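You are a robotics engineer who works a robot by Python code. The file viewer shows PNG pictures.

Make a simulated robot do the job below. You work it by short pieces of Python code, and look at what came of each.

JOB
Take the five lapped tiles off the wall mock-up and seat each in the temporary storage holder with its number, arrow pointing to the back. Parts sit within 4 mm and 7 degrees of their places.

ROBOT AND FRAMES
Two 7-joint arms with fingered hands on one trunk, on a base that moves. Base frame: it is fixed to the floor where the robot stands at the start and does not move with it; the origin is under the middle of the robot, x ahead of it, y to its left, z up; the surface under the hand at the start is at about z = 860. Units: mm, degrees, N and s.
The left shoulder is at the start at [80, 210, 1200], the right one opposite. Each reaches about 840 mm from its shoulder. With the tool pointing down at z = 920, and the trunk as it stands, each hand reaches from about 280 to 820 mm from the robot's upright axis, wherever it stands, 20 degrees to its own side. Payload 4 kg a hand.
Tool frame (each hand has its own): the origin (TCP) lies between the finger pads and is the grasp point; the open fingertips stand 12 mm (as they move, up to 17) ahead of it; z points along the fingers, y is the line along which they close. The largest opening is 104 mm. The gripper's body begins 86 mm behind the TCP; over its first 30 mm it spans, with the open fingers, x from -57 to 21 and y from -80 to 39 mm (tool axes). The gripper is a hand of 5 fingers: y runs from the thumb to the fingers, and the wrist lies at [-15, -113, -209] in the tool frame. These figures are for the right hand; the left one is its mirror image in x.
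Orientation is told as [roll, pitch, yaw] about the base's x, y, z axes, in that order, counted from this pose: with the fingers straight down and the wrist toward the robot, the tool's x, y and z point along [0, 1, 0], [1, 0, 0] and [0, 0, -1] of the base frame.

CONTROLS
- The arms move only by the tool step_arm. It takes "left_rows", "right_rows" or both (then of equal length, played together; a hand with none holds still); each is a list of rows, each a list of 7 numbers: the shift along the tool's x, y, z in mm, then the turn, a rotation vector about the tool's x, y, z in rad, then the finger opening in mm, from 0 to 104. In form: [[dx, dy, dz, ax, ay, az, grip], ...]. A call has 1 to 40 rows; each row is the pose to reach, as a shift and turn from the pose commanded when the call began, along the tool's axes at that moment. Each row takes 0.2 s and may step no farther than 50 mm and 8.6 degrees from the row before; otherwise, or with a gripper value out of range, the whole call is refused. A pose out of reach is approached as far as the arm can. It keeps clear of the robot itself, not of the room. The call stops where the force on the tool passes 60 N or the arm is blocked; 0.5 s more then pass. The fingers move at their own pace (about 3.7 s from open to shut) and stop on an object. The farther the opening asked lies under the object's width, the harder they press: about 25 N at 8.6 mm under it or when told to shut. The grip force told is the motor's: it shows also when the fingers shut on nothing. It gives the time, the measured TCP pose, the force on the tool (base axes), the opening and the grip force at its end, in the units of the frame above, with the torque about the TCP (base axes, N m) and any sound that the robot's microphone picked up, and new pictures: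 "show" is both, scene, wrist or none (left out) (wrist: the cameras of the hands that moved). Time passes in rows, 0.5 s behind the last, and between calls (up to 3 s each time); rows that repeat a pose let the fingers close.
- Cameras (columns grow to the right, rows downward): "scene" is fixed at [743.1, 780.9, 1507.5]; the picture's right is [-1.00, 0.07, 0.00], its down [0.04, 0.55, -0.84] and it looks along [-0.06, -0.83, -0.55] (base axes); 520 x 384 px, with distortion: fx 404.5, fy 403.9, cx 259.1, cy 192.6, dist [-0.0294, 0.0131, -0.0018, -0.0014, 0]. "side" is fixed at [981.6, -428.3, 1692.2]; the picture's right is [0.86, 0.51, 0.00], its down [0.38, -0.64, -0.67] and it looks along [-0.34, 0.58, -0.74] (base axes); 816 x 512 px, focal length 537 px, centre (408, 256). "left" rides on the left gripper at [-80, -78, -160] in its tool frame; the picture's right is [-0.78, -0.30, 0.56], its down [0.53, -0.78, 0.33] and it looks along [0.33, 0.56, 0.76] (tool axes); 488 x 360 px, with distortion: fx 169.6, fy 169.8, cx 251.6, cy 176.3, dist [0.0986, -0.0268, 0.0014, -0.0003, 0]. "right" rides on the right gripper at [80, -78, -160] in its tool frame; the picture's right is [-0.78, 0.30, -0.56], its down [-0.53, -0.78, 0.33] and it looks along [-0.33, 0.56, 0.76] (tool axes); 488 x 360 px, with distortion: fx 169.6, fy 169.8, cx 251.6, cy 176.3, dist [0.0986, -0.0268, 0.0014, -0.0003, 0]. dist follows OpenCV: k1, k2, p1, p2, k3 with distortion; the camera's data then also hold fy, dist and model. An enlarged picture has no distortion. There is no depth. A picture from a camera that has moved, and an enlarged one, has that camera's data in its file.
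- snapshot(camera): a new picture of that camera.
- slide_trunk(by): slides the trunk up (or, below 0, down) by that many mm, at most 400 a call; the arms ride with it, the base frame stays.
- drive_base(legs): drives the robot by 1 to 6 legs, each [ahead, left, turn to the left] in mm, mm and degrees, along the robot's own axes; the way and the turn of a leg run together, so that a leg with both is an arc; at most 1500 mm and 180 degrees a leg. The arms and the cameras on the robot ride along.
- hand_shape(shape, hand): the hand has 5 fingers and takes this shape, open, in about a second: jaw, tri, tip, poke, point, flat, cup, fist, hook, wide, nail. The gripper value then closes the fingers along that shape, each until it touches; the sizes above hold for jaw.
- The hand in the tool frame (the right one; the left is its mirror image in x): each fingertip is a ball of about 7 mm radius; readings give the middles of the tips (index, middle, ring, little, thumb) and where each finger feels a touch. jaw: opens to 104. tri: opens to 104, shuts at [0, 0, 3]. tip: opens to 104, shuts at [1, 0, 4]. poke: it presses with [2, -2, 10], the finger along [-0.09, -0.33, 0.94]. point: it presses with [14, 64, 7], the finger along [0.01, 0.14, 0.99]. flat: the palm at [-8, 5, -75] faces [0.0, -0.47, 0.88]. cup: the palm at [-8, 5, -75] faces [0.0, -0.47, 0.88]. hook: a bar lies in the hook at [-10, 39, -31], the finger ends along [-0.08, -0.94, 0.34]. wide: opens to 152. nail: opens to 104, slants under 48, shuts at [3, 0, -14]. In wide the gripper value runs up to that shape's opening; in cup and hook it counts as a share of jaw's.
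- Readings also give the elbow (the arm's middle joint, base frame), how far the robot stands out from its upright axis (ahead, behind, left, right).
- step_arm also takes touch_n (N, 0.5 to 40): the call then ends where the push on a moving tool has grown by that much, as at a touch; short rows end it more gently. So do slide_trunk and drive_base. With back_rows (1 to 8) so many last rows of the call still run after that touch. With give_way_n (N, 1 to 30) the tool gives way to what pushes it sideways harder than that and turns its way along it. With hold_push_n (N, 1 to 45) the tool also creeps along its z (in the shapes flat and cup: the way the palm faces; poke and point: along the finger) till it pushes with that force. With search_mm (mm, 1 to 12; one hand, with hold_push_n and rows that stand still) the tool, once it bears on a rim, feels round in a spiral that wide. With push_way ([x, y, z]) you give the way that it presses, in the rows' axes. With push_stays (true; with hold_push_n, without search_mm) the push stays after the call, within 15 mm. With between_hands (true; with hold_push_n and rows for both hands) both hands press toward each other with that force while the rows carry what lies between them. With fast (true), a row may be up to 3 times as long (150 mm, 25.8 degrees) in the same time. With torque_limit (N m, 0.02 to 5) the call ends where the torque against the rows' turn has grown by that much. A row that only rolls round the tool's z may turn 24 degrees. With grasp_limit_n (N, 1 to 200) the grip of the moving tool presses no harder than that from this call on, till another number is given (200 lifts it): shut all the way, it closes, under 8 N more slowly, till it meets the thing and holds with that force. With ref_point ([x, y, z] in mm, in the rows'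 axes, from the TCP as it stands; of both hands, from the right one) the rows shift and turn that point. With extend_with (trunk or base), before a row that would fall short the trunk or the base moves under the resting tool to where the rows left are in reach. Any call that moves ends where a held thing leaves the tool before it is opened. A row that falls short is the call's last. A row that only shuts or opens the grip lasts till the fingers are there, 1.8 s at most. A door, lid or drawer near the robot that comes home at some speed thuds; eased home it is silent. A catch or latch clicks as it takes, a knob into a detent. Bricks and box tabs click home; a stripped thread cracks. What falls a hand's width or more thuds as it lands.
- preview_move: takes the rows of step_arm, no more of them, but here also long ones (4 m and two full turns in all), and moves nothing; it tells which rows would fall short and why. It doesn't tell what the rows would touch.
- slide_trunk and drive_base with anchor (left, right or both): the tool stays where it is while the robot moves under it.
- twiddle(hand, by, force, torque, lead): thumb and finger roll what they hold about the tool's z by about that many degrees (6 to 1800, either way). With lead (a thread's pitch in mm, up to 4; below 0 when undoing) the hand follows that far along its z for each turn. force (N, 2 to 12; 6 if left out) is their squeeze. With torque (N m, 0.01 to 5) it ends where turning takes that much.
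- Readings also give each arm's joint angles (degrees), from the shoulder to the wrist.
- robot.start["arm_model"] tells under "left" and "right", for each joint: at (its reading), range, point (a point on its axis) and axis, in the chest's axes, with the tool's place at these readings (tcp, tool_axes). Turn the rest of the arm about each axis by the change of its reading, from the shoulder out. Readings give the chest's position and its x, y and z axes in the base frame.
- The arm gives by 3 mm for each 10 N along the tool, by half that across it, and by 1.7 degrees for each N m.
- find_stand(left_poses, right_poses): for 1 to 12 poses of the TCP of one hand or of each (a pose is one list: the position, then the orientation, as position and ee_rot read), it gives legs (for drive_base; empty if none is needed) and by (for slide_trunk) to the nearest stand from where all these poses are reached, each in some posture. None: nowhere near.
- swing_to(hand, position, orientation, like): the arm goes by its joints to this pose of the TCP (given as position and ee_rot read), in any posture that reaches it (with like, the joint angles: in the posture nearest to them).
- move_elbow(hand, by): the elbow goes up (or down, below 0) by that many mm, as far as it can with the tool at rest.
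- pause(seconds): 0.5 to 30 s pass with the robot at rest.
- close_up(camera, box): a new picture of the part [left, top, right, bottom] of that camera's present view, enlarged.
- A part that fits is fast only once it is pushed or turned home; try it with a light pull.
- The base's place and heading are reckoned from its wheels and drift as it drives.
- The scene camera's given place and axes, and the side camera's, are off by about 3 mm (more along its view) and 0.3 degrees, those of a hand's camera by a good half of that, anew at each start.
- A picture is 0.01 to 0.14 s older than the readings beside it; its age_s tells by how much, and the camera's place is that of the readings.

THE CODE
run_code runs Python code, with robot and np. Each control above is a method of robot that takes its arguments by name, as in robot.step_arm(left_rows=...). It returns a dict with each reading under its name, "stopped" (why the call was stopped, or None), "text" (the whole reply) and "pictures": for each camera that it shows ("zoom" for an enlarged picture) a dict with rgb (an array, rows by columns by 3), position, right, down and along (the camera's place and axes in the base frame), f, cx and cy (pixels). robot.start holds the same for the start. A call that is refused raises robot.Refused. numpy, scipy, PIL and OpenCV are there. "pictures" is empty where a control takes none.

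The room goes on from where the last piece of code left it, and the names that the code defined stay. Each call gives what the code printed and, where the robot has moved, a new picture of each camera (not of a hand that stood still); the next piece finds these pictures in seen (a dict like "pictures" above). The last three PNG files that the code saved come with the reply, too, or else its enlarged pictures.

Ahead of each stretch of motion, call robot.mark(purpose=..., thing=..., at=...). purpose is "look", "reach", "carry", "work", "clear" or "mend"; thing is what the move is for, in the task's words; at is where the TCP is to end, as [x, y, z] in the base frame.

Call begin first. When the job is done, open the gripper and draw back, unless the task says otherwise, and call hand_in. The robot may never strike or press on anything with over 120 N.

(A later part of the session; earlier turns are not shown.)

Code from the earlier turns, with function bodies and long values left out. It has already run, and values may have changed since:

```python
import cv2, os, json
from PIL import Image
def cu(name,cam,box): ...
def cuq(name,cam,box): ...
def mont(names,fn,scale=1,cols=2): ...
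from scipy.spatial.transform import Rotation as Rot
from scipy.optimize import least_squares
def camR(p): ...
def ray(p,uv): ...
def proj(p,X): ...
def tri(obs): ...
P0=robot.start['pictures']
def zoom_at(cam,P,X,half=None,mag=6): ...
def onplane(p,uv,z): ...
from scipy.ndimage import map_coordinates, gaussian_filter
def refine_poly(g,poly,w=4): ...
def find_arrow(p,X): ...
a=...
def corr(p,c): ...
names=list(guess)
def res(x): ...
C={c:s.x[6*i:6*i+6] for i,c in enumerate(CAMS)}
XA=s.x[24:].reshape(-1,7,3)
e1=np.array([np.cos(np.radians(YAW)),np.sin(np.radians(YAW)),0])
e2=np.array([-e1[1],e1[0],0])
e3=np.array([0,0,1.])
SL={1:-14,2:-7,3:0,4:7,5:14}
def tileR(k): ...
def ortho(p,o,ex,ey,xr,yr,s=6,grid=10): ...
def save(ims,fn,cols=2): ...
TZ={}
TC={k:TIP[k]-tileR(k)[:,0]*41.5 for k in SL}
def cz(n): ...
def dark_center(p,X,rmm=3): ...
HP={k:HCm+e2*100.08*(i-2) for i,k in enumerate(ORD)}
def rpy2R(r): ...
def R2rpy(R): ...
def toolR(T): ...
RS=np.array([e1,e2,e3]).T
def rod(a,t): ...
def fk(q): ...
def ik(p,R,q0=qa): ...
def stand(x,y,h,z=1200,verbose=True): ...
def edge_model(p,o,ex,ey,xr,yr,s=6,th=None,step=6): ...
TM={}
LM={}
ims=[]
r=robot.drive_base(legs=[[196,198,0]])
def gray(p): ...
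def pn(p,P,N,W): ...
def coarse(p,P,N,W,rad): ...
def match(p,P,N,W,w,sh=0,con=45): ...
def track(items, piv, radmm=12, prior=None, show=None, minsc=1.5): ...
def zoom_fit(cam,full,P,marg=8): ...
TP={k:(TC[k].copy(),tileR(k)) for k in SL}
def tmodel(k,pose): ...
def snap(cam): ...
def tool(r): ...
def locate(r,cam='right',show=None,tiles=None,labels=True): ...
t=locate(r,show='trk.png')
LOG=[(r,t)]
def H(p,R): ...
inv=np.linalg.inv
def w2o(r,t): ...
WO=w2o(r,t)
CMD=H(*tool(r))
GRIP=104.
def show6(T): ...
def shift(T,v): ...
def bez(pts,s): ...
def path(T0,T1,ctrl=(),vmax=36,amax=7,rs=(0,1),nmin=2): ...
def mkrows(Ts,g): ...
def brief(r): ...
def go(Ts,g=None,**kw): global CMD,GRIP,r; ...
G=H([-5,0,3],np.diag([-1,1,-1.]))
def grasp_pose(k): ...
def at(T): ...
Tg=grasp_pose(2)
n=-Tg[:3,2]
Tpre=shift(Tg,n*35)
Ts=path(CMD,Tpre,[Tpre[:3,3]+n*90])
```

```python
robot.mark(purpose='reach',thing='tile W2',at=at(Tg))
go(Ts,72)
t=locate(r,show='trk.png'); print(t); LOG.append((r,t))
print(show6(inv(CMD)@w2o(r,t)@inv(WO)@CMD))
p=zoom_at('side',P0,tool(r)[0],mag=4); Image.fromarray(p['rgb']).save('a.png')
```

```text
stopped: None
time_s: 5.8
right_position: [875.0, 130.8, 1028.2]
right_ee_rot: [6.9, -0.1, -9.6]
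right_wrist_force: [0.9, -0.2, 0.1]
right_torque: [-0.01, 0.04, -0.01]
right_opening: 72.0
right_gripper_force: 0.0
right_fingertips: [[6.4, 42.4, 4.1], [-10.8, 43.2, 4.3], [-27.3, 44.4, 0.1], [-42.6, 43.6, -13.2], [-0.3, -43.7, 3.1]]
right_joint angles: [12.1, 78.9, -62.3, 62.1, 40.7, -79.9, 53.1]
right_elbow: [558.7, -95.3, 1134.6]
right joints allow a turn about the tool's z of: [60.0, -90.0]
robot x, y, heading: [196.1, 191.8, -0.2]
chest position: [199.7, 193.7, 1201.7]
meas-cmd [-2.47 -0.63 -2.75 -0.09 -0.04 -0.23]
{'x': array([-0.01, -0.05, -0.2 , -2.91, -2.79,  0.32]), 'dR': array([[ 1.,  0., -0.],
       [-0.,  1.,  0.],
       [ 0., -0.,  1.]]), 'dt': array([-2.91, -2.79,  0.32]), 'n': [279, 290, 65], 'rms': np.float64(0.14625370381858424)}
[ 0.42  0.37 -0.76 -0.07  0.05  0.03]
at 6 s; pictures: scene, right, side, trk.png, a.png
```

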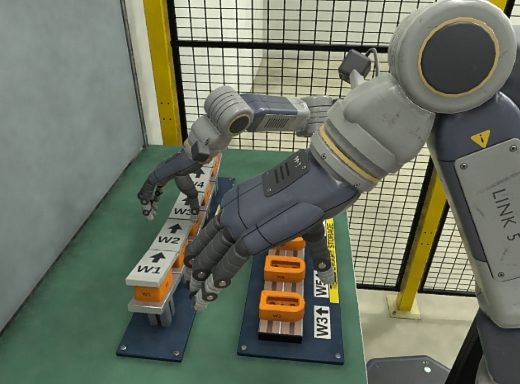

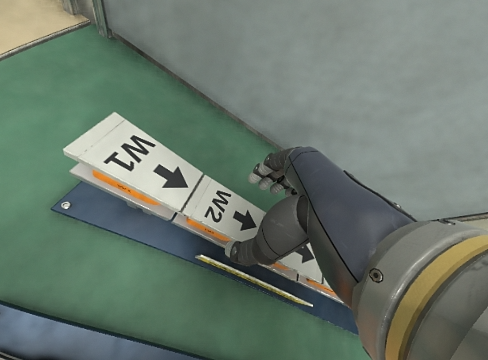

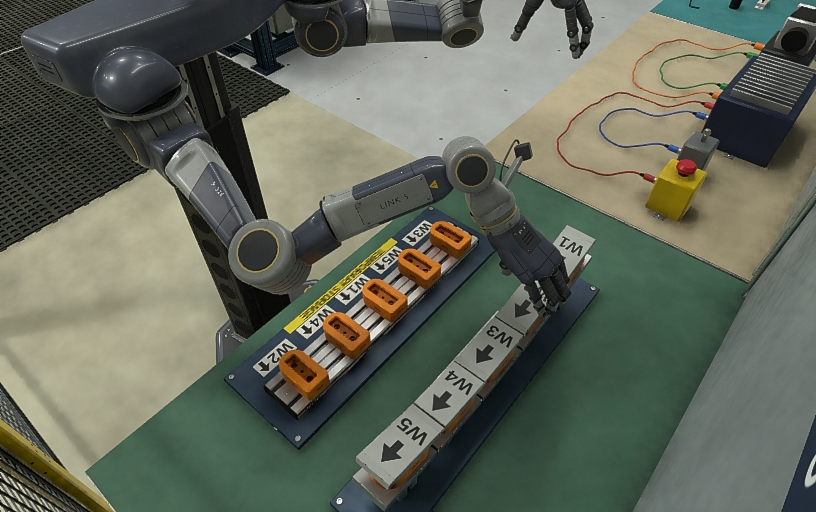

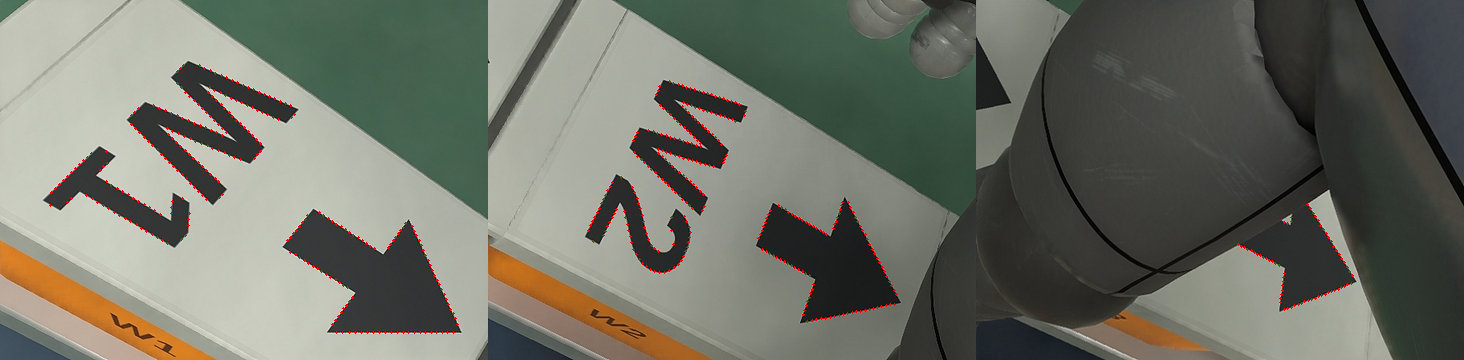

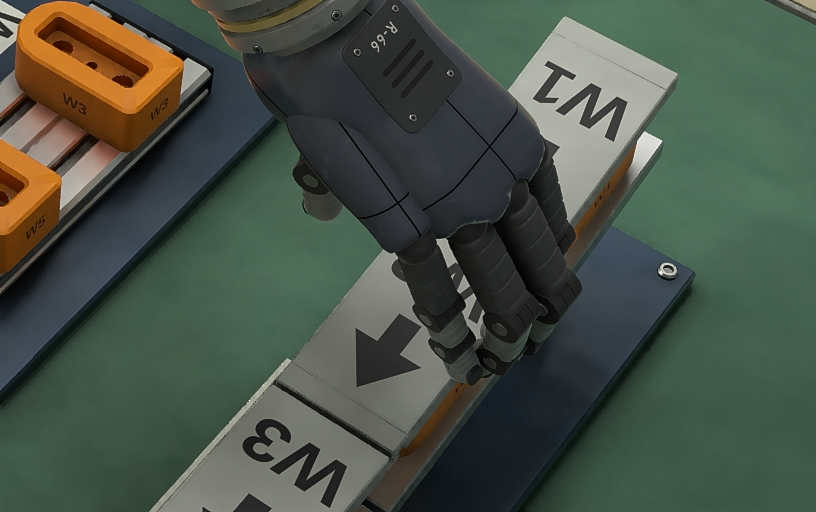

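```python
CMD=H(*tool(r)); WO=w2o(r,t)
def tipsW(r): p,R=tool(r); return p+np.array(r['right_fingertips'])@R.T
def draw_ball(im,p,X,rad,col):
    d=X-p['position']; d/=np.linalg.norm(d); a=np.cross(d,e3); a/=np.linalg.norm(a); b=np.cross(d,a)
    th=np.linspace(0,2*np.pi,40)[:,None]; uv=proj(p,X+rad*(a*np.cos(th)+b*np.sin(th)))
    cv2.polylines(im,[np.round(uv*16).astype(np.int32)],True,col,1,cv2.LINE_AA,4)
ims=[]; full={'right':snap('right'),'side':snap('side'),'scene':snap('scene')}
for X in [tipsW(r)[1],tipsW(r)[4]]:
    p=zoom_at('right',full,X); im=p['rgb'].copy()
    for Y in tipsW(r): draw_ball(im,corr(p,C['right']),Y,7,(255,0,0)); draw_ball(im,p,Y,7,(0,255,255))
    ims.append(im)
for cam in ['scene','side']:
    TW=(inv(WO)@np.c_[tipsW(r),np.ones(5)].T).T[:,:3]
    p=corr(zoom_at(cam,full,tool(r)[0]),C[cam]); im=p['rgb'].copy()
    for Y in TW: draw_ball(im,p,Y,7,(255,0,0))
    ims.append(im)
save([cv2.resize(i,None,fx=800/i.shape[1],fy=800/i.shape[1],interpolation=cv2.INTER_CUBIC) for i in ims],'tips.png')
```

```text
at 6 s; pictures: tips.png
```

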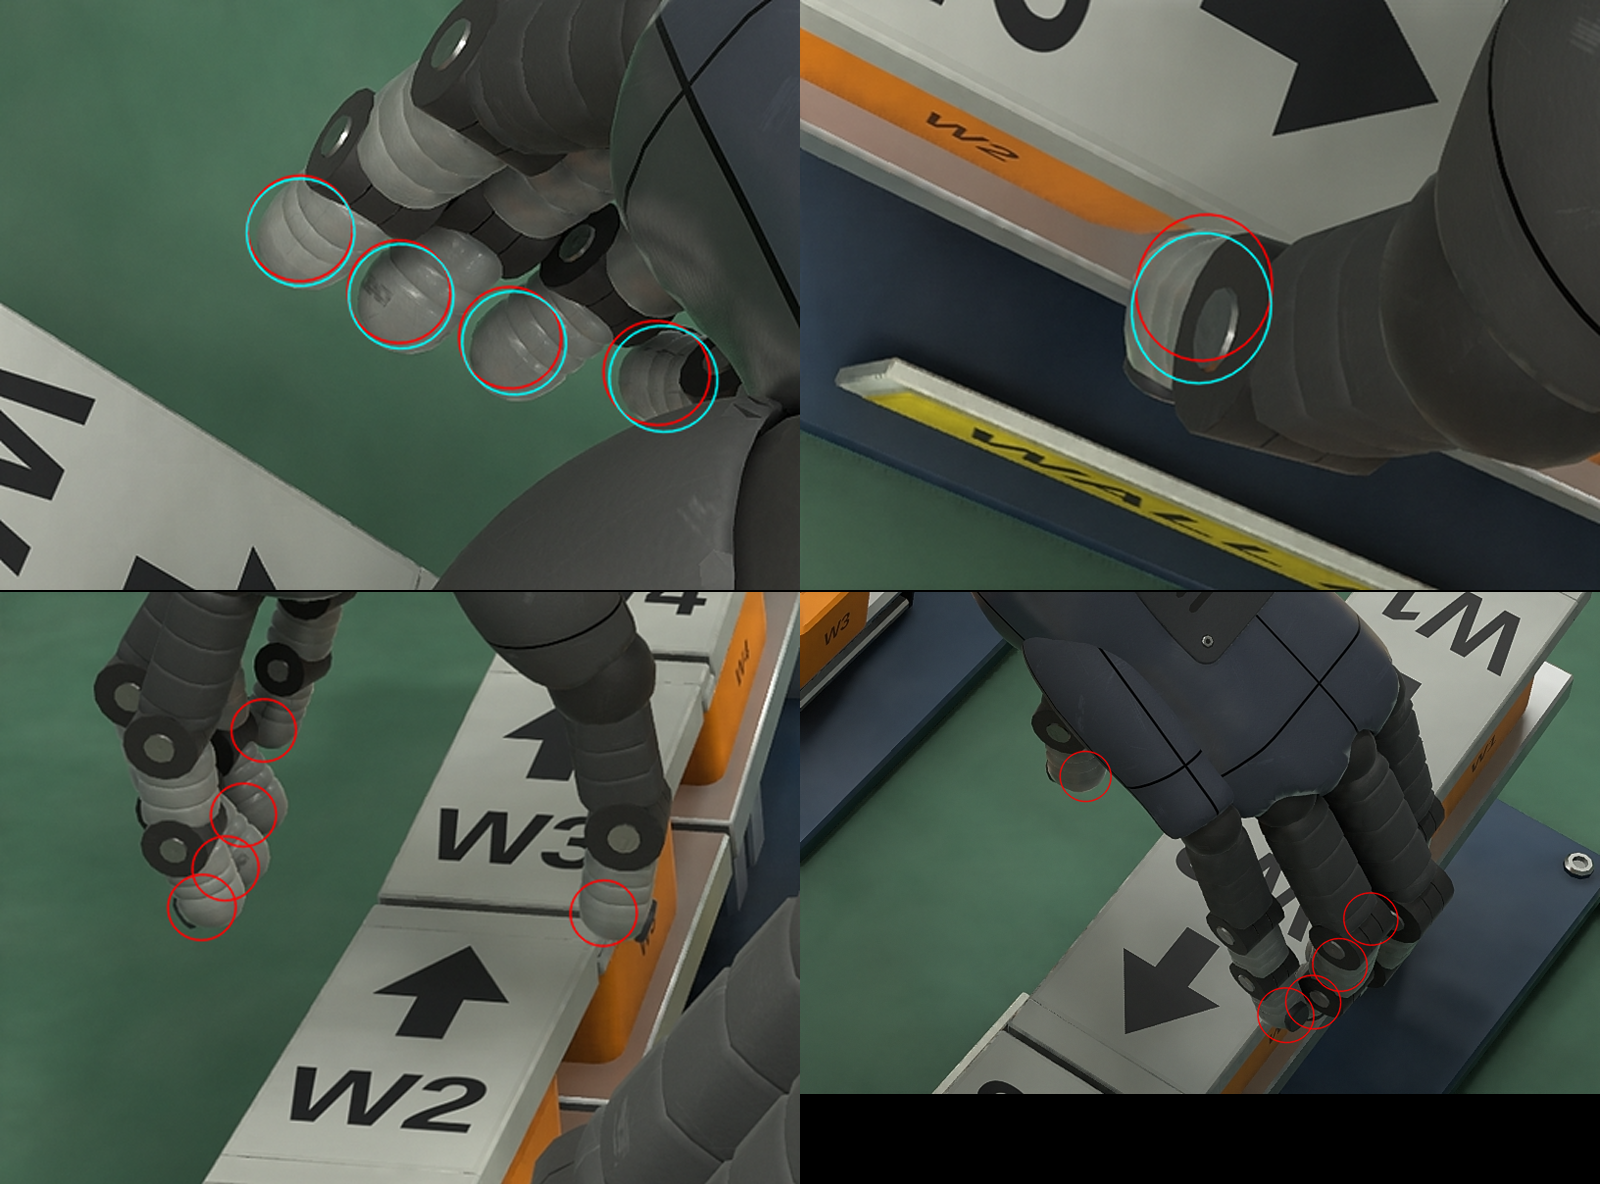

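```python
G=H([-5,-1,-4.2],np.diag([-1,1,-1.]))
def inhand(k,guess,show=None,cam='right'):
    Tt=H(*tool(r)); T=Tt@guess
    P,N,W=tmodel(k,(T[:3,3],T[:3,:3])); p=zoom_fit(cam,snap(cam),P)
    t=track([(p,P,N,W)],T[:3,3],show=show)
    T2=H(T[:3,3]+t['dt'],t['dR']@T[:3,:3]); g=inv(Tt)@T2
    print('in hand',g[:3,3],np.degrees(Rot.from_matrix(g[:3,:3]@G[:3,:3].T).as_rotvec()),t['n'],round(t['rms'],2))
    return g
Tg=grasp_pose(2)
Ts=path(CMD,Tg,vmax=16)
go(Ts+[Tg],[72]*len(Ts)+[46])
g=inhand(2,G,'trk.png')
p=zoom_at('scene',P0,tool(r)[0],mag=6); Image.fromarray(p['rgb']).save('a.png')
```

```text
stopped: None
time_s: 8.2
right_position: [876.9, 140.4, 984.0]
right_ee_rot: [6.9, 0.0, -10.0]
right_wrist_force: [0.9, -1.0, -0.1]
right_torque: [0.0, 0.0, 0.08]
right_opening: 48.8
right_gripper_force: 16.2
right_fingertips: [[6.6, 34.1, 3.2], [-11.1, 34.0, 4.4], [-28.0, 34.1, 0.7], [-42.5, 31.3, -12.5], [1.4, -31.4, 3.0]]
right_touch: [[6.2, 29.3, 3.9], [-11.1, 30.6, 4.1], [-27.9, 28.9, 0.4], -, [1.2, -26.5, 3.0]]
right_joint angles: [10.8, 74.2, -63.9, 60.7, 37.0, -75.9, 55.2]
right_elbow: [552.3, -86.6, 1112.1]
right joints allow a turn about the tool's z of: [60.0, -90.0]
robot x, y, heading: [196.1, 191.7, -0.2]
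chest position: [199.8, 193.5, 1201.8]
meas-cmd [ 1.44 -1.8   0.87  0.03 -0.09  0.15]
in hand [-6.45 -0.7  -3.96] [-1.64  0.23  0.96] [233] 0.13
at 8 s; pictures: scene, right, side, trk.png, a.png
```

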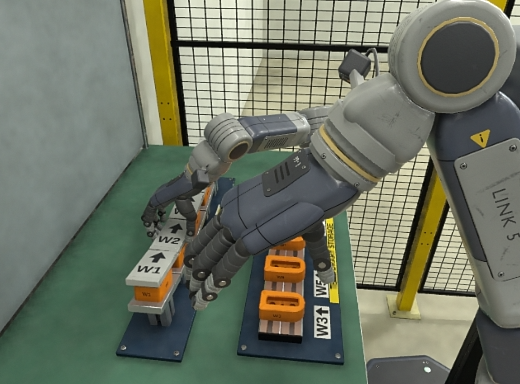

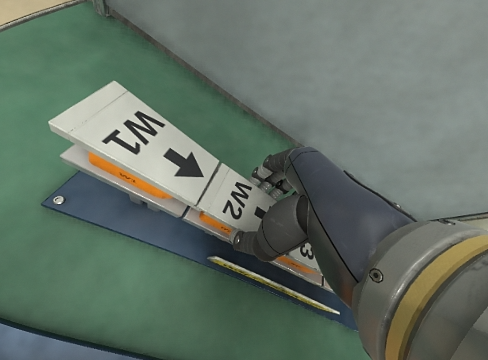

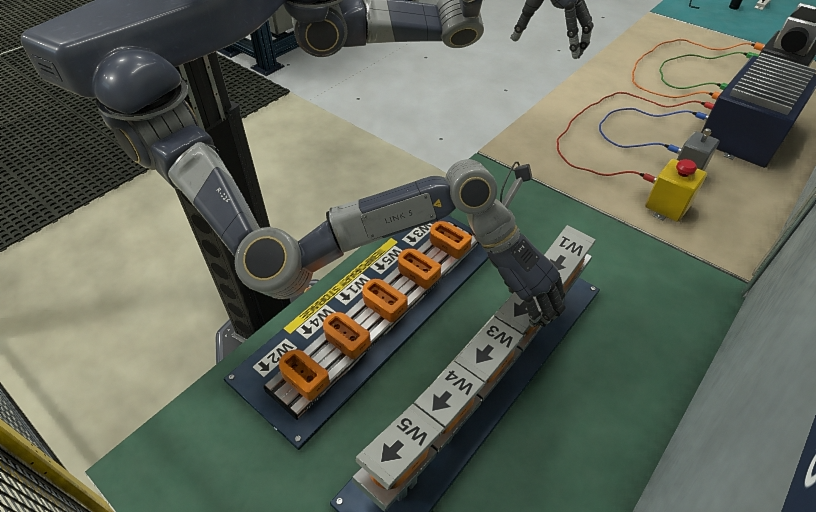

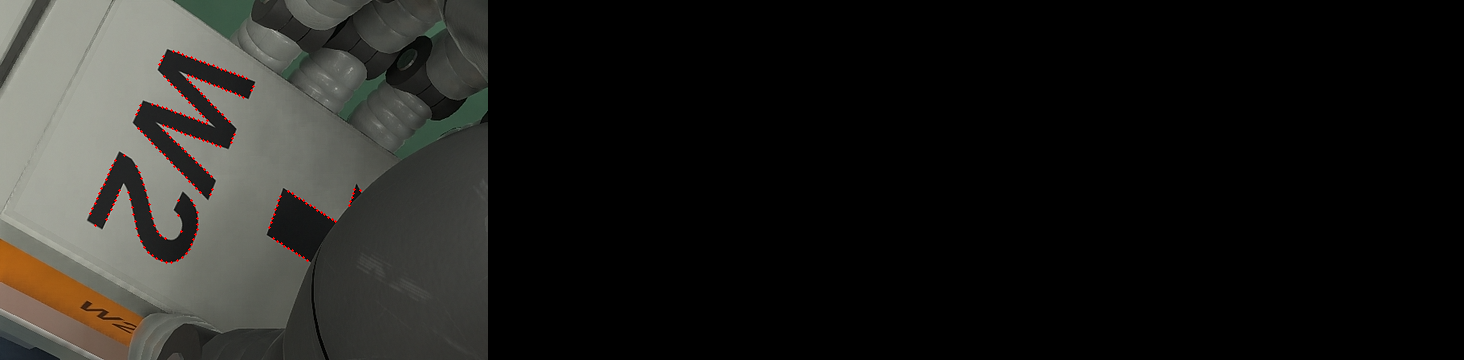

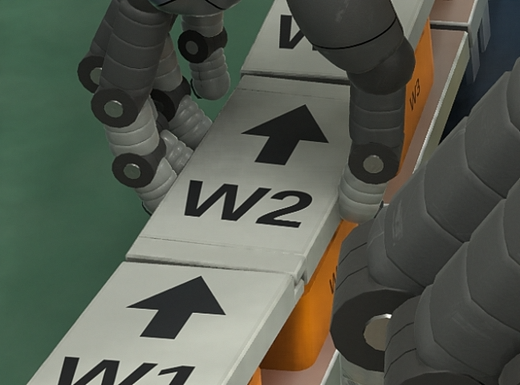

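```python
def seat(k): return H(HP[k]+e3*33,RS)
robot.mark(purpose='carry',thing='tile W2',at=at(WO@seat(2)@inv(g)))
Tw=H(*TP.pop(2))
n=-CMD[:3,2]
go([shift(CMD,n*d) for d in [1,3,7,12,17,22,27,32,37,41]],42,touch_n=18)
g=inhand(2,g)
ims=[zoom_at('scene',P0,tool(r)[0]-e3*15,mag=6)['rgb'],zoom_at('left',{'left':snap('left')},tool(r)[0]-e3*25,mag=3.5)['rgb'],zoom_at('right',{'right':snap('right')},tool(r)[0]-e3*25,mag=3.5)['rgb'],zoom_at('side',P0,tool(r)[0]-e3*15,mag=6)['rgb']]
save([cv2.resize(i,None,fx=760/i.shape[1],fy=760/i.shape[1],interpolation=cv2.INTER_CUBIC) for i in ims],'a.png')
```

```text
stopped: None
time_s: 10.5
right_position: [877.2, 134.5, 1023.0]
right_ee_rot: [6.9, 0.1, -10.1]
right_wrist_force: [-0.2, 0.5, -0.4]
right_torque: [0.0, 0.01, -0.02]
right_opening: 48.8
right_gripper_force: 18.8
right_fingertips: [[5.0, 32.9, 4.4], [-11.1, 34.0, 4.4], [-28.0, 34.1, 0.7], [-43.5, 30.2, -12.0], [-0.1, -31.7, 3.5]]
right_touch: [[6.4, 28.9, 3.3], [-11.1, 28.6, 3.2], [-27.8, 28.9, 0.6], -, [0.7, -26.9, 2.9]]
right_joint angles: [11.2, 78.8, -62.5, 61.0, 40.2, -79.6, 53.8]
right_elbow: [561.9, -89.8, 1132.3]
right joints allow a turn about the tool's z of: [60.0, -90.0]
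robot x, y, heading: [196.1, 191.8, -0.2]
chest position: [200.4, 194.9, 1199.9]
meas-cmd [ 0.47 -0.46  2.46  0.12 -0.09  0.26]
in hand [-7.51 -2.45 -3.81] [-1.57 -0.42  0.21] [235] 0.16
at 11 s; pictures: scene, right, side, a.png
```

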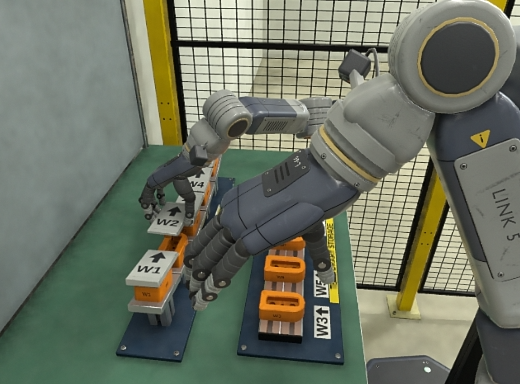

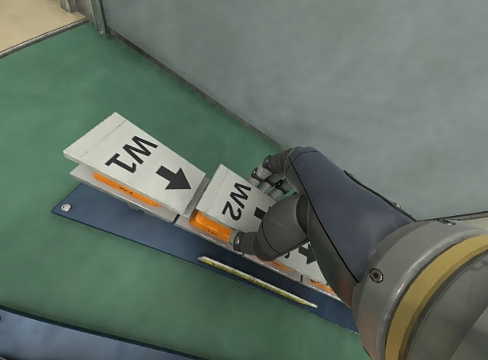

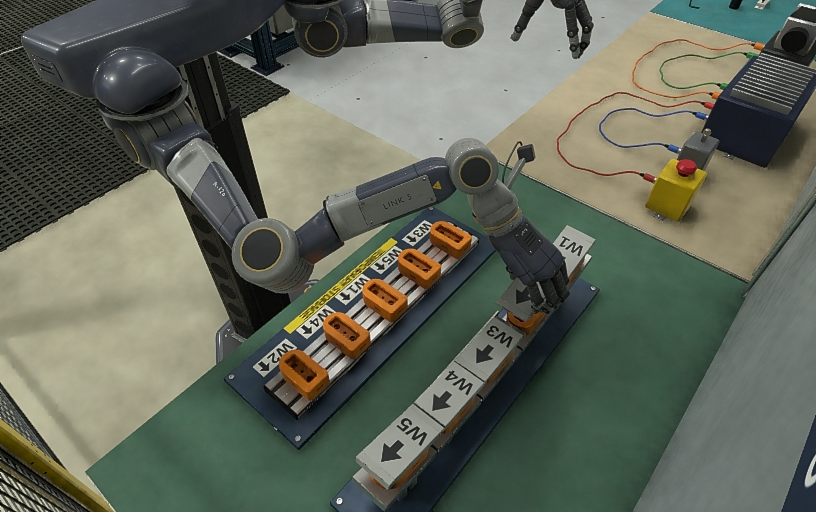

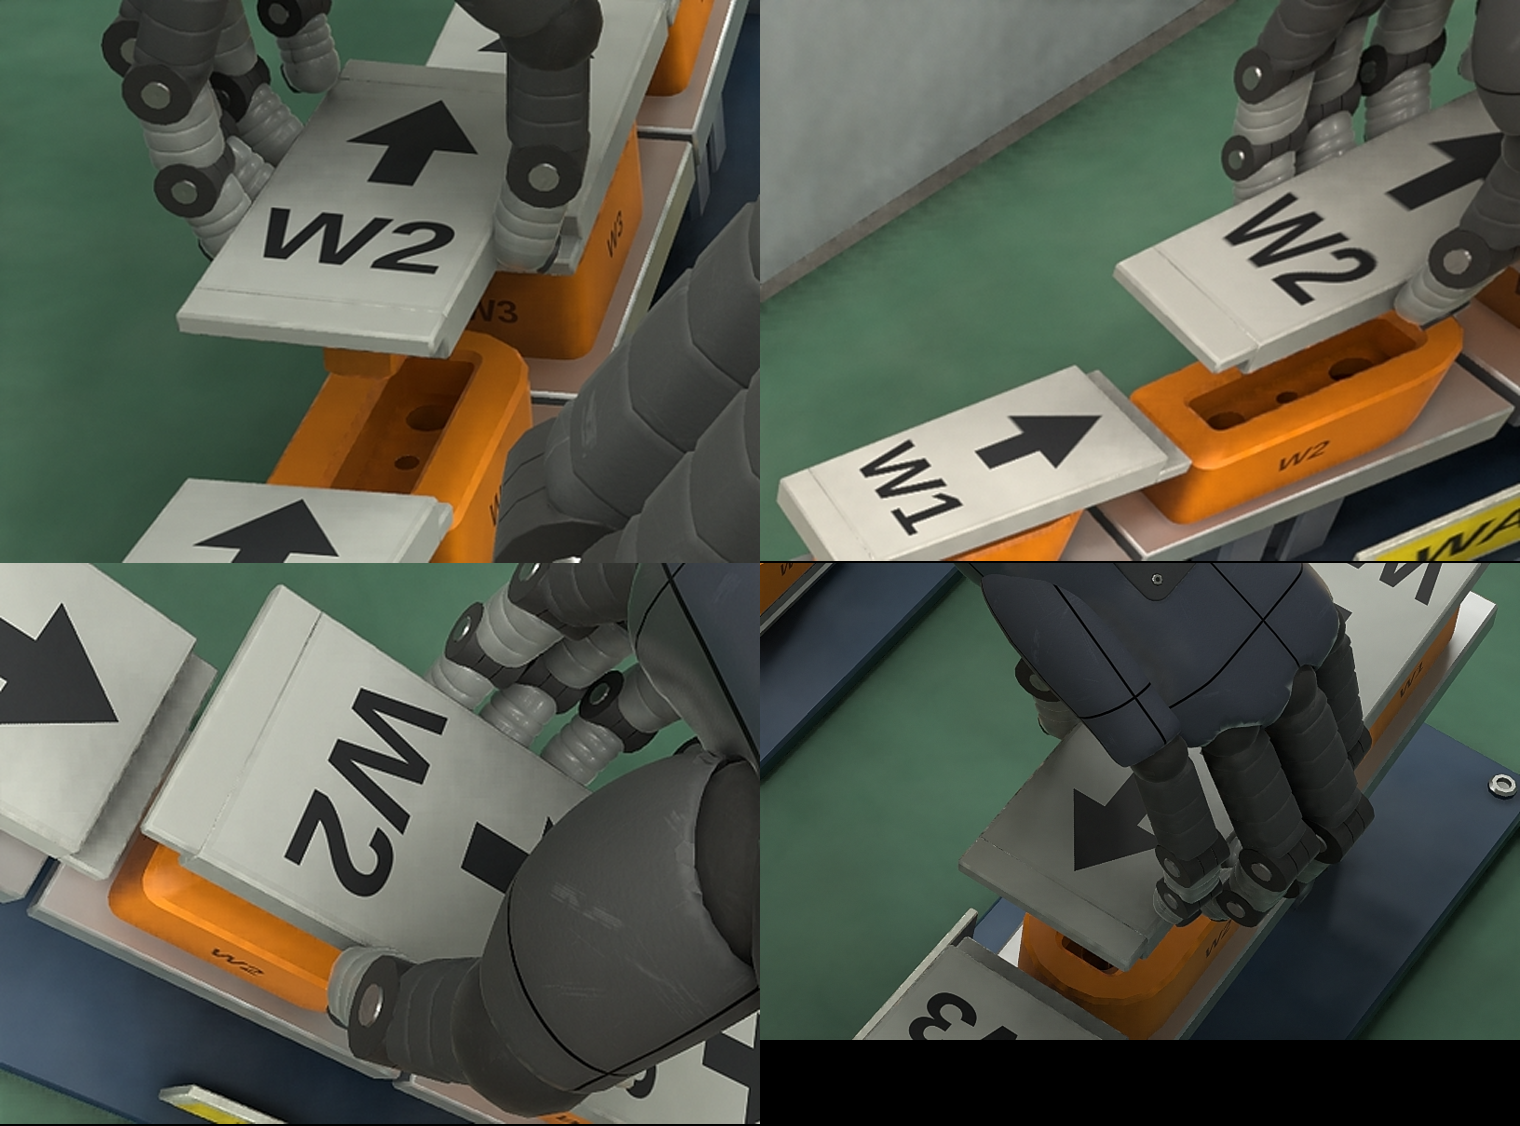

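```python
fl=snap('left')
P,N,W=tmodel(1,TP[1]); p=zoom_fit('left',fl,P); tl=track([(p,P,N,W)],TC[1],prior=[.05,.05,.3,10,10,1]); print(tl)
p=corr(zoom_at('left',fl,TC[2]-e3*21,mag=5),C['left']); R=tl['dR']@tileR(2); o=tl['dR']@(TC[2]-TC[1])+TC[1]+tl['dt']
a=ortho(p,o-R[:,2]*21,R[:,0],R[:,1],(-55,55),(-35,35),6)
Tk=inv(WO)@H(*tool(r))@g
P,N,W=tmodel(2,(Tk[:3,3],Tk[:3,:3])); p=corr(zoom_at('scene',P0,Tk[:3,3]-e3*15),C['scene'])
ts=track([(p,P,N,W),(zoom_fit('side',P0['side'],P),P,N,W)],Tk[:3,3]); print(ts)
R=ts['dR']@Tk[:3,:3]; o=Tk[:3,3]+ts['dt']
b=ortho(p,o-R[:,0]*28,-R[:,1],R[:,2],(-40,40),(-45,10),8)
save([a,b],'a.png')
```

```text
{'x': array([-0.02, -0.  , -0.08, -4.34, -4.35,  0.31]), 'dR': array([[ 1.,  0., -0.],
       [-0.,  1.,  0.],
       [ 0., -0.,  1.]]), 'dt': array([-4.34, -4.35,  0.31]), 'n': [277], 'rms': np.float64(0.12180714827287036)}
Traceback (most recent call last):
  File "code21", line 4, in <module>
    p=corr(zoom_at('left',fl,TC[2]-e3*21,mag=5),C['left']); R=tl['dR']@tileR(2); o=tl['dR']@(TC[2]-TC[1])+TC[1]+tl['dt']
           ~~~~~~~^^^^^^^^^^^^^^^^^^^^^^^^^^^^^
  File "code7", line 3, in zoom_at
    p=P[cam]; h,w=p['rgb'].shape[:2]
      ~^^^^^
KeyError: 'left'
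at 11 s; pictures: 149_zoom.png
```

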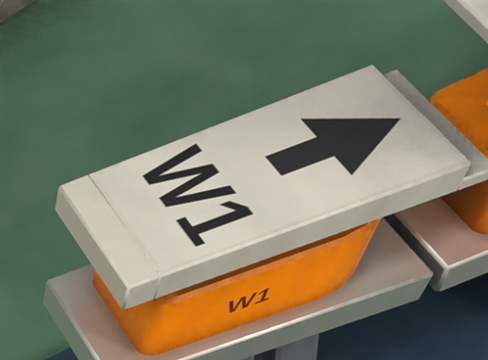

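```python
p=corr(zoom_at('left',{'left':fl},TC[2]-e3*21,mag=5),C['left']); R=tl['dR']@tileR(2); o=tl['dR']@(TC[2]-TC[1])+TC[1]+tl['dt']
a=ortho(p,o-R[:,2]*21,R[:,0],R[:,1],(-55,55),(-35,35),6)
Tk=inv(WO)@H(*tool(r))@g
P,N,W=tmodel(2,(Tk[:3,3],Tk[:3,:3])); p=corr(zoom_at('scene',P0,Tk[:3,3]-e3*15),C['scene'])
ts=track([(p,P,N,W),(zoom_fit('side',P0['side'],P),P,N,W)],Tk[:3,3]); print(ts)
R=ts['dR']@Tk[:3,:3]; o=Tk[:3,3]+ts['dt']
b=ortho(p,o-R[:,0]*28,-R[:,1],R[:,2],(-40,40),(-45,10),8)
save([a,b],'a.png')
```

```text
{'x': array([-0.1 , -0.08, -0.09,  0.78,  1.63,  2.48]), 'dR': array([[ 1.,  0., -0.],
       [-0.,  1.,  0.],
       [ 0., -0.,  1.]]), 'dt': array([0.78, 1.63, 2.48]), 'n': [285, 70], 'rms': np.float64(0.1397562295969752)}
at 11 s; pictures: a.png
```

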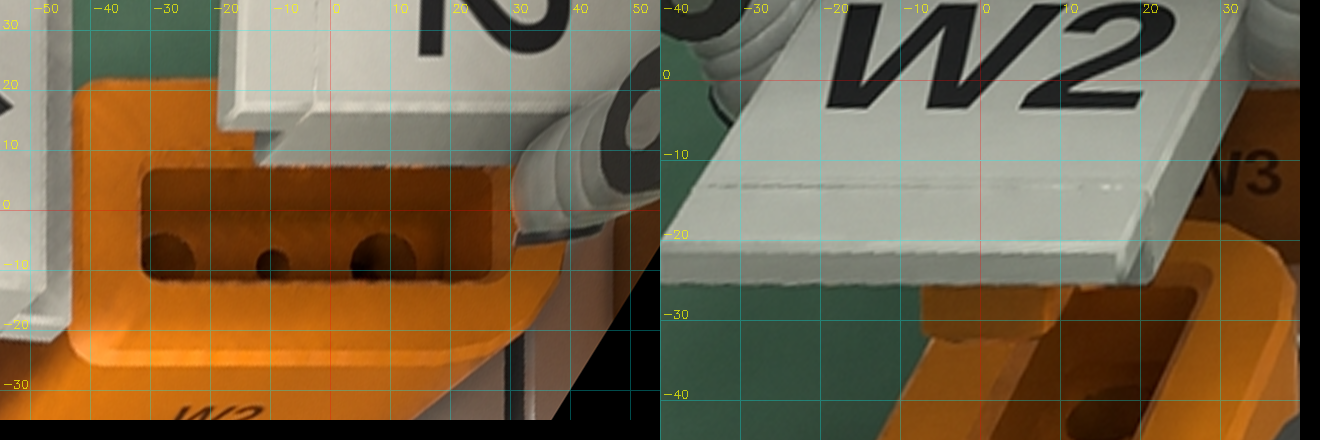

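```python
def camH(p): return H(p['position'],camR(p))
Mn=H([80,-78,-160],(inv(H(*tool(robot.start)))@camH(P0['right']))[:3,:3]); print((inv(H(*tool(robot.start)))@camH(P0['right']))[:3,3])
def now(full=None): return camH(full or snap('right'))@inv(Mn)
def inhand(k,guess,show=None):
    full=snap('right'); Tt=now(full); T=Tt@guess
    P,N,W=tmodel(k,(T[:3,3],T[:3,:3])); p=zoom_fit('right',full,P)
    t=track([(p,P,N,W)],T[:3,3],show=show)
    g=inv(Tt)@H(T[:3,3]+t['dt'],t['dR']@T[:3,:3])
    print('in hand',g[:3,3],np.degrees(Rot.from_matrix(g[:3,:3]@G[:3,:3].T).as_rotvec()),t['n'],round(t['rms'],2))
    return g
print('rest-cmd',show6(inv(CMD)@now()))
CMD=now(); g=inhand(2,g)
def carry_path(T0,k,g,h=24):
    T1=shift(WO@seat(k)@inv(g),e3*h); n=-T0[:3,2]
    c1=T0[:3,3]+n*25-e1*70; c2=T1[:3,3].copy(); c2[2]=1065
    return path(T0,T1,[c1,c2],rs=(0.08,0.95),amax=7.5)
def clearance(Ts,g):
    # least gap between the carried tile (plate, foot) and boxes round the resting tiles and holders
    pts=np.array([[u,v,w,1] for u in np.linspace(-57.5,57.5,13) for v in np.linspace(-28,28,7) for w in (0,-11)]+[[u,v,-33,1] for u in np.linspace(-28,28,7) for v in (-8,8)]+[[u,v,-15,1] for u in (-15,0,15,30) for v in (-42,42)])
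    bx=[(H(*TP[j]),[0,0,-5.5],[57.5,28,5.5]) for j in TP]+[(H(TC[j],tileR(j)),[0,0,-37],[41,23,16]) for j in SL]+[(seat(j),[0,0,-37],[41,23,16]) for j in SL]
    out=[]
    for T in Ts:
        X=inv(WO)@T@g@pts.T
        out.append(min(np.linalg.norm(np.maximum(np.abs((inv(B)@X)[:3].T-c)-h,0),axis=1).min() for B,c,h in bx))
    return np.array(out).round(0)
Ts=carry_path(CMD,2,g); print(len(Ts),clearance(Ts,g))
pv=robot.preview_move(right_rows=mkrows(Ts,GRIP))['text']; print(pv)
if pv.startswith('every row') and clearance(Ts,g).min()>8:
    go(Ts)
```

```text
[  80.73  -77.22 -161.03]
rest-cmd [-0.7  -0.95  2.87  0.13 -0.13  0.18]
in hand [-6.34 -1.97 -4.21] [-1.58 -0.4   0.29] [235] 0.16
18 [21. 18. 27. 41. 48. 54. 62. 67. 72. 78. 85. 81. 76. 71. 60. 43. 23. 12.]
every row is in reach
right fingertips at the last pose, as now bent (base frame): [[591.0, -93.0, 957.0], [608.0, -95.0, 957.0], [625.0, -98.0, 961.0], [639.0, -104.0, 973.0], [586.0, -158.0, 960.0]]
stopped: None
time_s: 15.2
right_position: [590.7, -126.8, 964.6]
right_ee_rot: [0.3, 1.4, 80.5]
right_wrist_force: [-0.3, -0.4, -0.7]
right_torque: [0.02, -0.04, -0.02]
right_opening: 48.4
right_gripper_force: 18.7
right_fingertips: [[5.0, 32.9, 4.4], [-11.5, 34.0, 4.4], [-27.3, 34.3, -0.2], [-43.5, 30.2, -12.0], [-0.1, -31.7, 3.5]]
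right_touch: [[6.0, 29.5, 4.1], [-11.4, 29.4, 3.9], [-26.4, 29.1, 0.2], -, [0.0, -27.0, 2.7]]
right_joint angles: [76.9, 62.0, -66.2, 93.7, 96.2, -100.6, -65.2]
right_elbow: [315.4, -273.1, 1050.6]
right joints allow a turn about the tool's z of: [130.0, -130.0]
robot x, y, heading: [196.1, 191.8, -0.2]
chest position: [200.2, 192.6, 1199.4]
meas-cmd [ 0.66  1.12 -1.71 -0.19 -0.05 -0.06]
at 15 s; pictures: scene, right, side, 156_zoom.png
```

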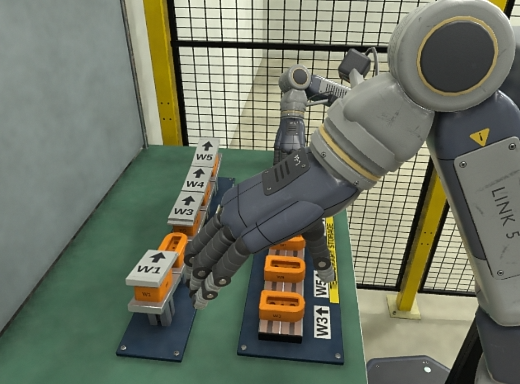

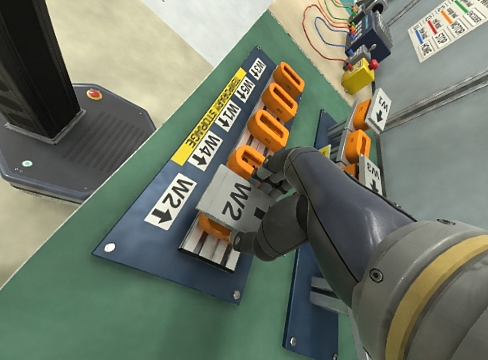

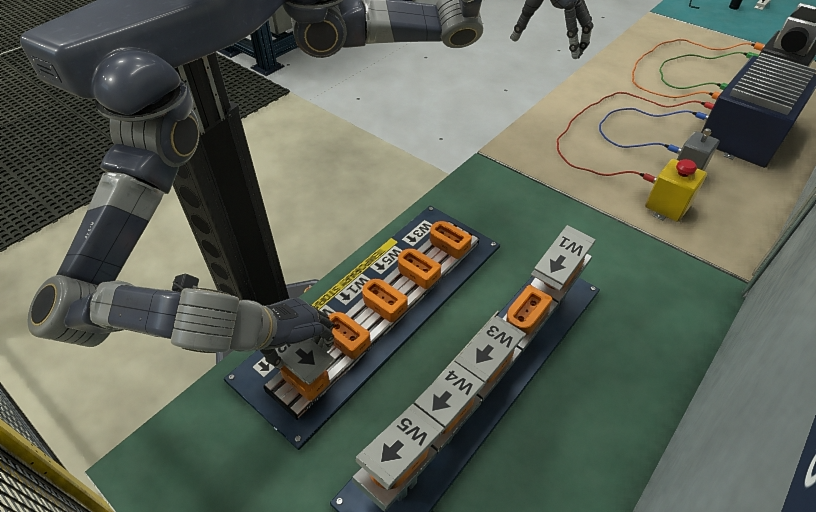

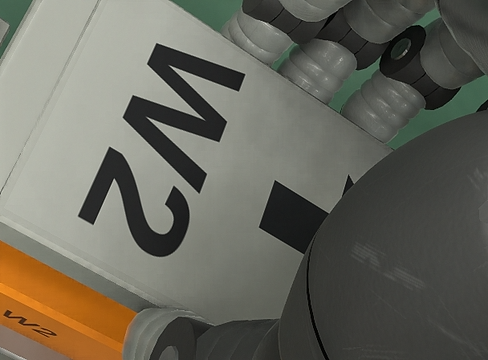

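```python
Mo=Mn; Mn=inv(H(*tool(robot.start)))@camH(P0['right']); CMD=CMD@Mo@inv(Mn); g=Mn@inv(Mo)@g
def relocate(tiles=(),labels=True,show=None,prior=None):
    global WO
    full=snap('right'); Tt=now(full); items=[]
    mods=[tmodel(k,TP[k]) for k in tiles]+([(LM[k][0],LM[k][1],e3) for k in SL] if labels else [])
    R,o=WO[:3,:3],WO[:3,3]
    for P,N,W in mods:
        P,N,W=P@R.T+o,N@R.T,R@W
        p=zoom_fit('right',full,P)
        if p is not None: items.append((p,P,N,W))
    piv=Tt[:3,3]; t=track(items,piv,show=show,radmm=8,prior=prior)
    print('relocate',t['x'],t['n'],round(t['rms'],2))
    WO=H(piv+t['dt']-t['dR']@piv,t['dR'])@WO
def fixed_pose(k,T,cams=('side',),prior=None,show=None):
    P,N,W=tmodel(k,(T[:3,3],T[:3,:3]))
    t=track([(zoom_fit(c,P0[c],P),P,N,W) for c in cams],T[:3,3],prior=prior,show=show,radmm=8,minsc=0.8)
    print('fixed',t['x'],t['n'],round(t['rms'],2))
    return H(T[:3,3]+t['dt'],t['dR']@T[:3,:3])
print('rest-cmd',show6(inv(CMD)@now()))
relocate(); g=inhand(2,g)
Tk=inv(WO)@now()@g; print('tile-seat',show6(inv(seat(2))@Tk))
print(show6(inv(seat(2))@fixed_pose(2,Tk,prior=[.2,.2,1,5,5,.2],show='a.png')))
```

```text
rest-cmd [-0.21  2.6  -1.99 -0.11  0.01 -0.13]
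relocate [ 0.01  0.06  0.15  3.68 -1.97  0.07] [244, 276, 243, 258, 254] 0.12
in hand [-5.75 -1.31 -5.28] [-1.59 -0.18  0.62] [229] 0.15
tile-seat [-3.6   3.84 25.89  0.11  0.17 -0.34]
fixed [-0.   -0.1   0.    0.29 -0.03 -0.02] [131] 0.16
[-3.31  3.86 25.87  0.13  0.07 -0.34]
at 15 s; pictures: none, as the robot has not moved
```

```python
CMD=now()
T1=shift(WO@seat(2)@inv(g),e3*14.5)
c=T1[:3,3]+e3*5
go(path(CMD,T1,[c],vmax=7))
```

```text
stopped: None
time_s: 16.4
right_position: [594.6, -131.4, 951.2]
right_ee_rot: [-0.1, 1.3, 80.7]
right_wrist_force: [-0.2, 0.0, -2.0]
right_torque: [0.02, -0.01, 0.02]
right_opening: 48.4
right_gripper_force: 18.8
right_fingertips: [[5.0, 32.9, 4.4], [-11.5, 34.0, 4.4], [-27.3, 34.3, -0.2], [-43.5, 30.2, -12.0], [-0.1, -31.7, 3.5]]
right_touch: [[6.6, 28.9, 3.9], [-12.0, 28.8, 4.0], [-27.0, 29.1, 0.2], -, [-1.2, -26.3, 3.1]]
right_joint angles: [77.0, 60.8, -67.0, 92.3, 94.7, -100.0, -67.9]
right_elbow: [313.6, -272.1, 1046.2]
right joints allow a turn about the tool's z of: [130.0, -130.0]
robot x, y, heading: [196.1, 191.8, -0.2]
chest position: [200.3, 192.6, 1199.4]
meas-cmd [ 0.58 -0.63  1.23 -0.29 -0.3   0.21]
at 16 s; pictures: scene, right, side
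```

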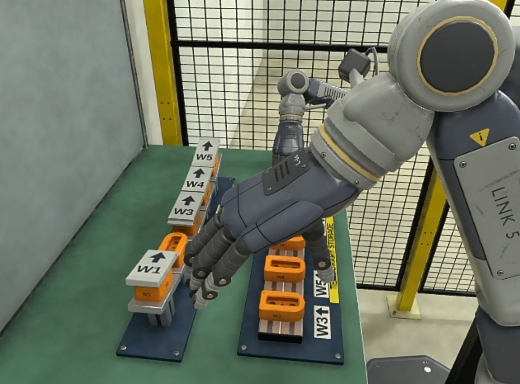

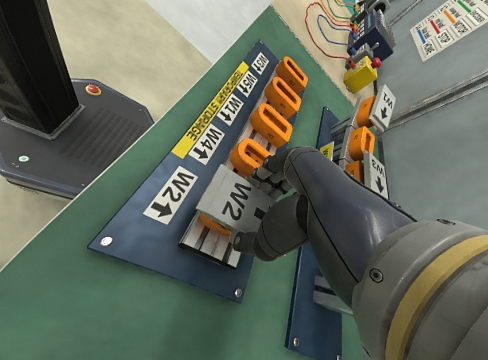

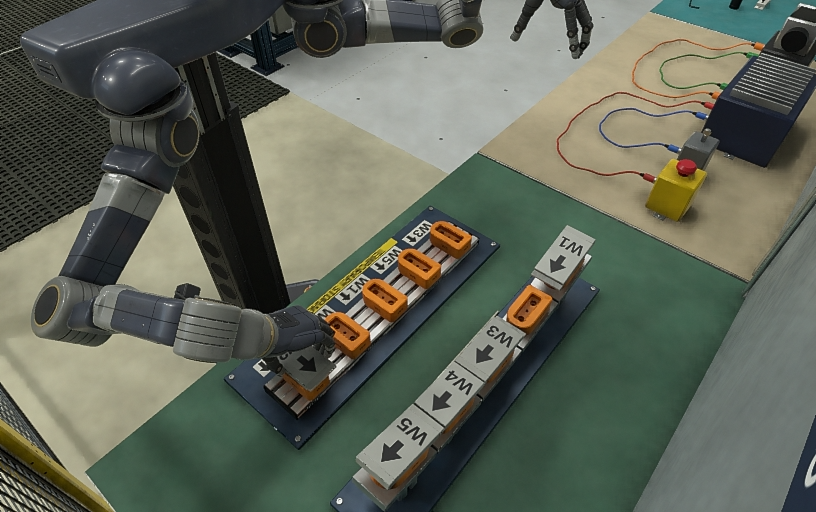

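```python
def check(k):
    global g,Tk
    print('rest-cmd',show6(inv(CMD)@now()))
    relocate(); g=inhand(k,g)
    Tk=inv(WO)@now()@g; D=inv(seat(k))@Tk; print('tile-seat',show6(D),'foot',(D@[0,0,-33,1])[:3]+[0,0,33])
    return (D@[0,0,-33,1])[:3]+[0,0,33]
check(2)
```

```text
rest-cmd [ 0.18 -0.43  2.18 -0.15 -0.32  0.01]
relocate [-0.02 -0.06 -0.09 -0.99 -0.64 -1.29] [244, 276, 241, 257, 255] 0.12
in hand [-5.75 -1.31 -5.28] [-1.59 -0.18  0.62] [228] 0.15
tile-seat [ 0.66  0.3  13.65  0.16 -0.26  0.08] foot [ 0.81  0.4  13.65]
at 16 s; pictures: 179_zoom.png, 180_zoom.png, 182_zoom.png
```

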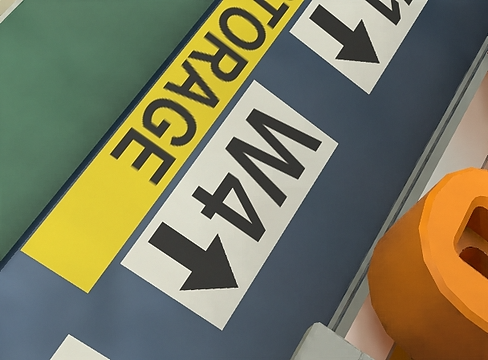

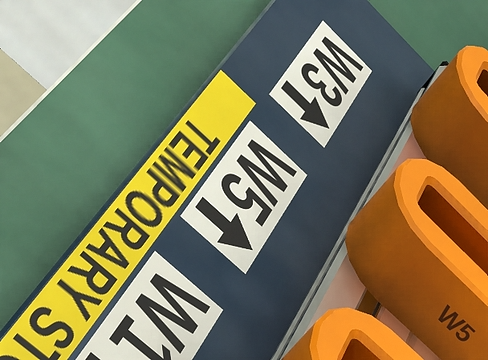

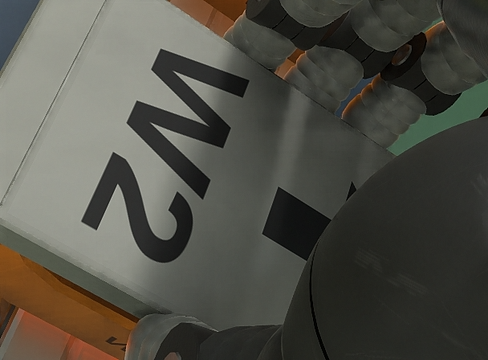

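```python
def insert(foot,extra=2.0,tn=5):
    lat=-(e1*foot[0]+e2*foot[1]); h=foot[2]
    hs=[x for x in [18,14,10.5,7,4,2,0.5] if x<h-1.2]+[-0.8,-extra]
    Ts=[]
    for x in hs:
        f=1 if h<=14.5 else min(1,((h-x)/(h-14))**0.5)
        Ts.append(shift(CMD,lat*f-e3*(h-x)))
    go(Ts,touch_n=tn)
insert(np.array([0.81,0.4,13.65]))
f=check(2)
save([zoom_at('side',P0,seat(2)[:3,3]-e3*15,mag=6)['rgb']],'a.png',1)
```

```text
stopped: stopped in row 7 (right hand): the force on the tool changed by as much as was asked; the commanded pose now lies on the row's line, as far along as the tool got
time_s: 18.4
right_position: [593.1, -132.7, 939.0]
right_ee_rot: [-0.1, 1.3, 80.7]
right_wrist_force: [0.9, -0.2, 0.7]
right_torque: [0.0, -0.01, 0.0]
right_opening: 48.4
right_gripper_force: 18.9
right_fingertips: [[5.0, 32.9, 4.4], [-10.9, 34.6, 4.5], [-27.3, 34.3, -0.2], [-43.5, 30.2, -12.0], [-0.1, -31.7, 3.5]]
right_touch: [[5.9, 28.6, 3.8], [-10.8, 29.1, 4.2], [-27.4, 29.2, -0.5], -, [0.6, -27.2, 2.8]]
right_joint angles: [77.6, 59.2, -68.0, 92.2, 93.1, -99.5, -69.2]
right_elbow: [311.8, -269.7, 1040.8]
right joints allow a turn about the tool's z of: [130.0, -130.0]
robot x, y, heading: [196.1, 191.8, -0.2]
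chest position: [200.2, 192.7, 1199.4]
stopped in row 7 (right hand): the force on the tool changed by as much as was asked; the commanded pose now lies on the row's line, as far along as the tool got
meas-cmd [ 0.  0.  0.  0.  0. -0.]
rest-cmd [-1.59  1.79 -0.61  0.12 -0.02 -0.16]
relocate [ 0.08  0.02 -0.03  1.01  0.58  1.62] [244, 276, 241, 258, 255] 0.12
in hand [-5.76 -1.38 -5.4 ] [-1.64  0.17  0.16] [230] 0.15
tile-seat [-0.31 -0.4   1.49  0.17  0.07  0.53] foot [-0.35 -0.31  1.49]
at 18 s; pictures: scene, right, side, a.png
```

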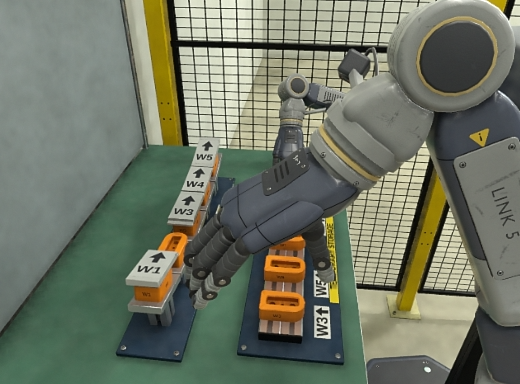

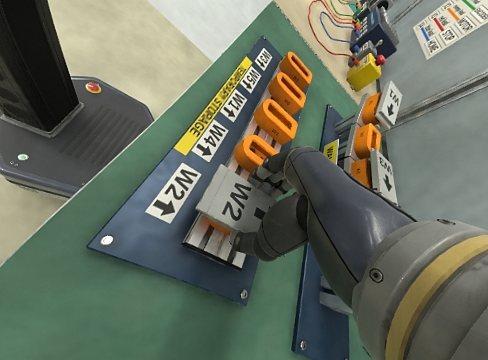

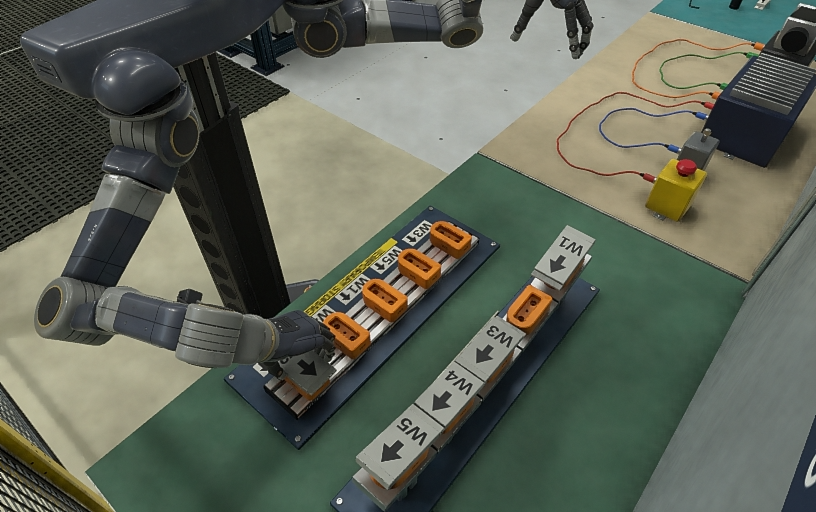

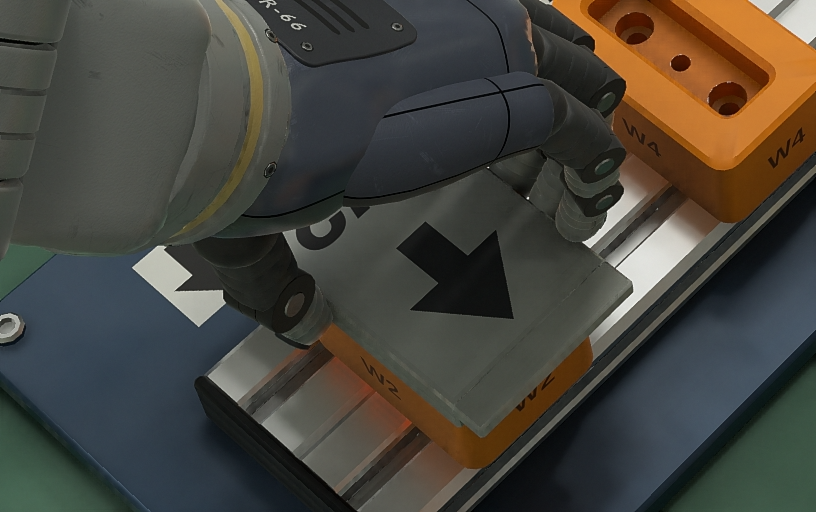

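```python
X=TC[2]-tileR(2)[:,2]*34; ob=[];ims=[]
for cam in ['side','scene']:
    p=corr(zoom_at(cam,P0,X),C[cam]); c=dark_center(p,X,2.5); ob.append((p,c)); im=p['rgb'].copy(); cv2.circle(im,tuple(int(round(a)) for a in c),1,(0,255,255),-1); ims.append(im)
Xh,e=tri(ob); print((Xh-TC[2])@tileR(2),e); save(ims,'a.png')
```

```text
[ -0.02   0.05 -34.26] [0.01 0.01]
at 18 s; pictures: a.png
```

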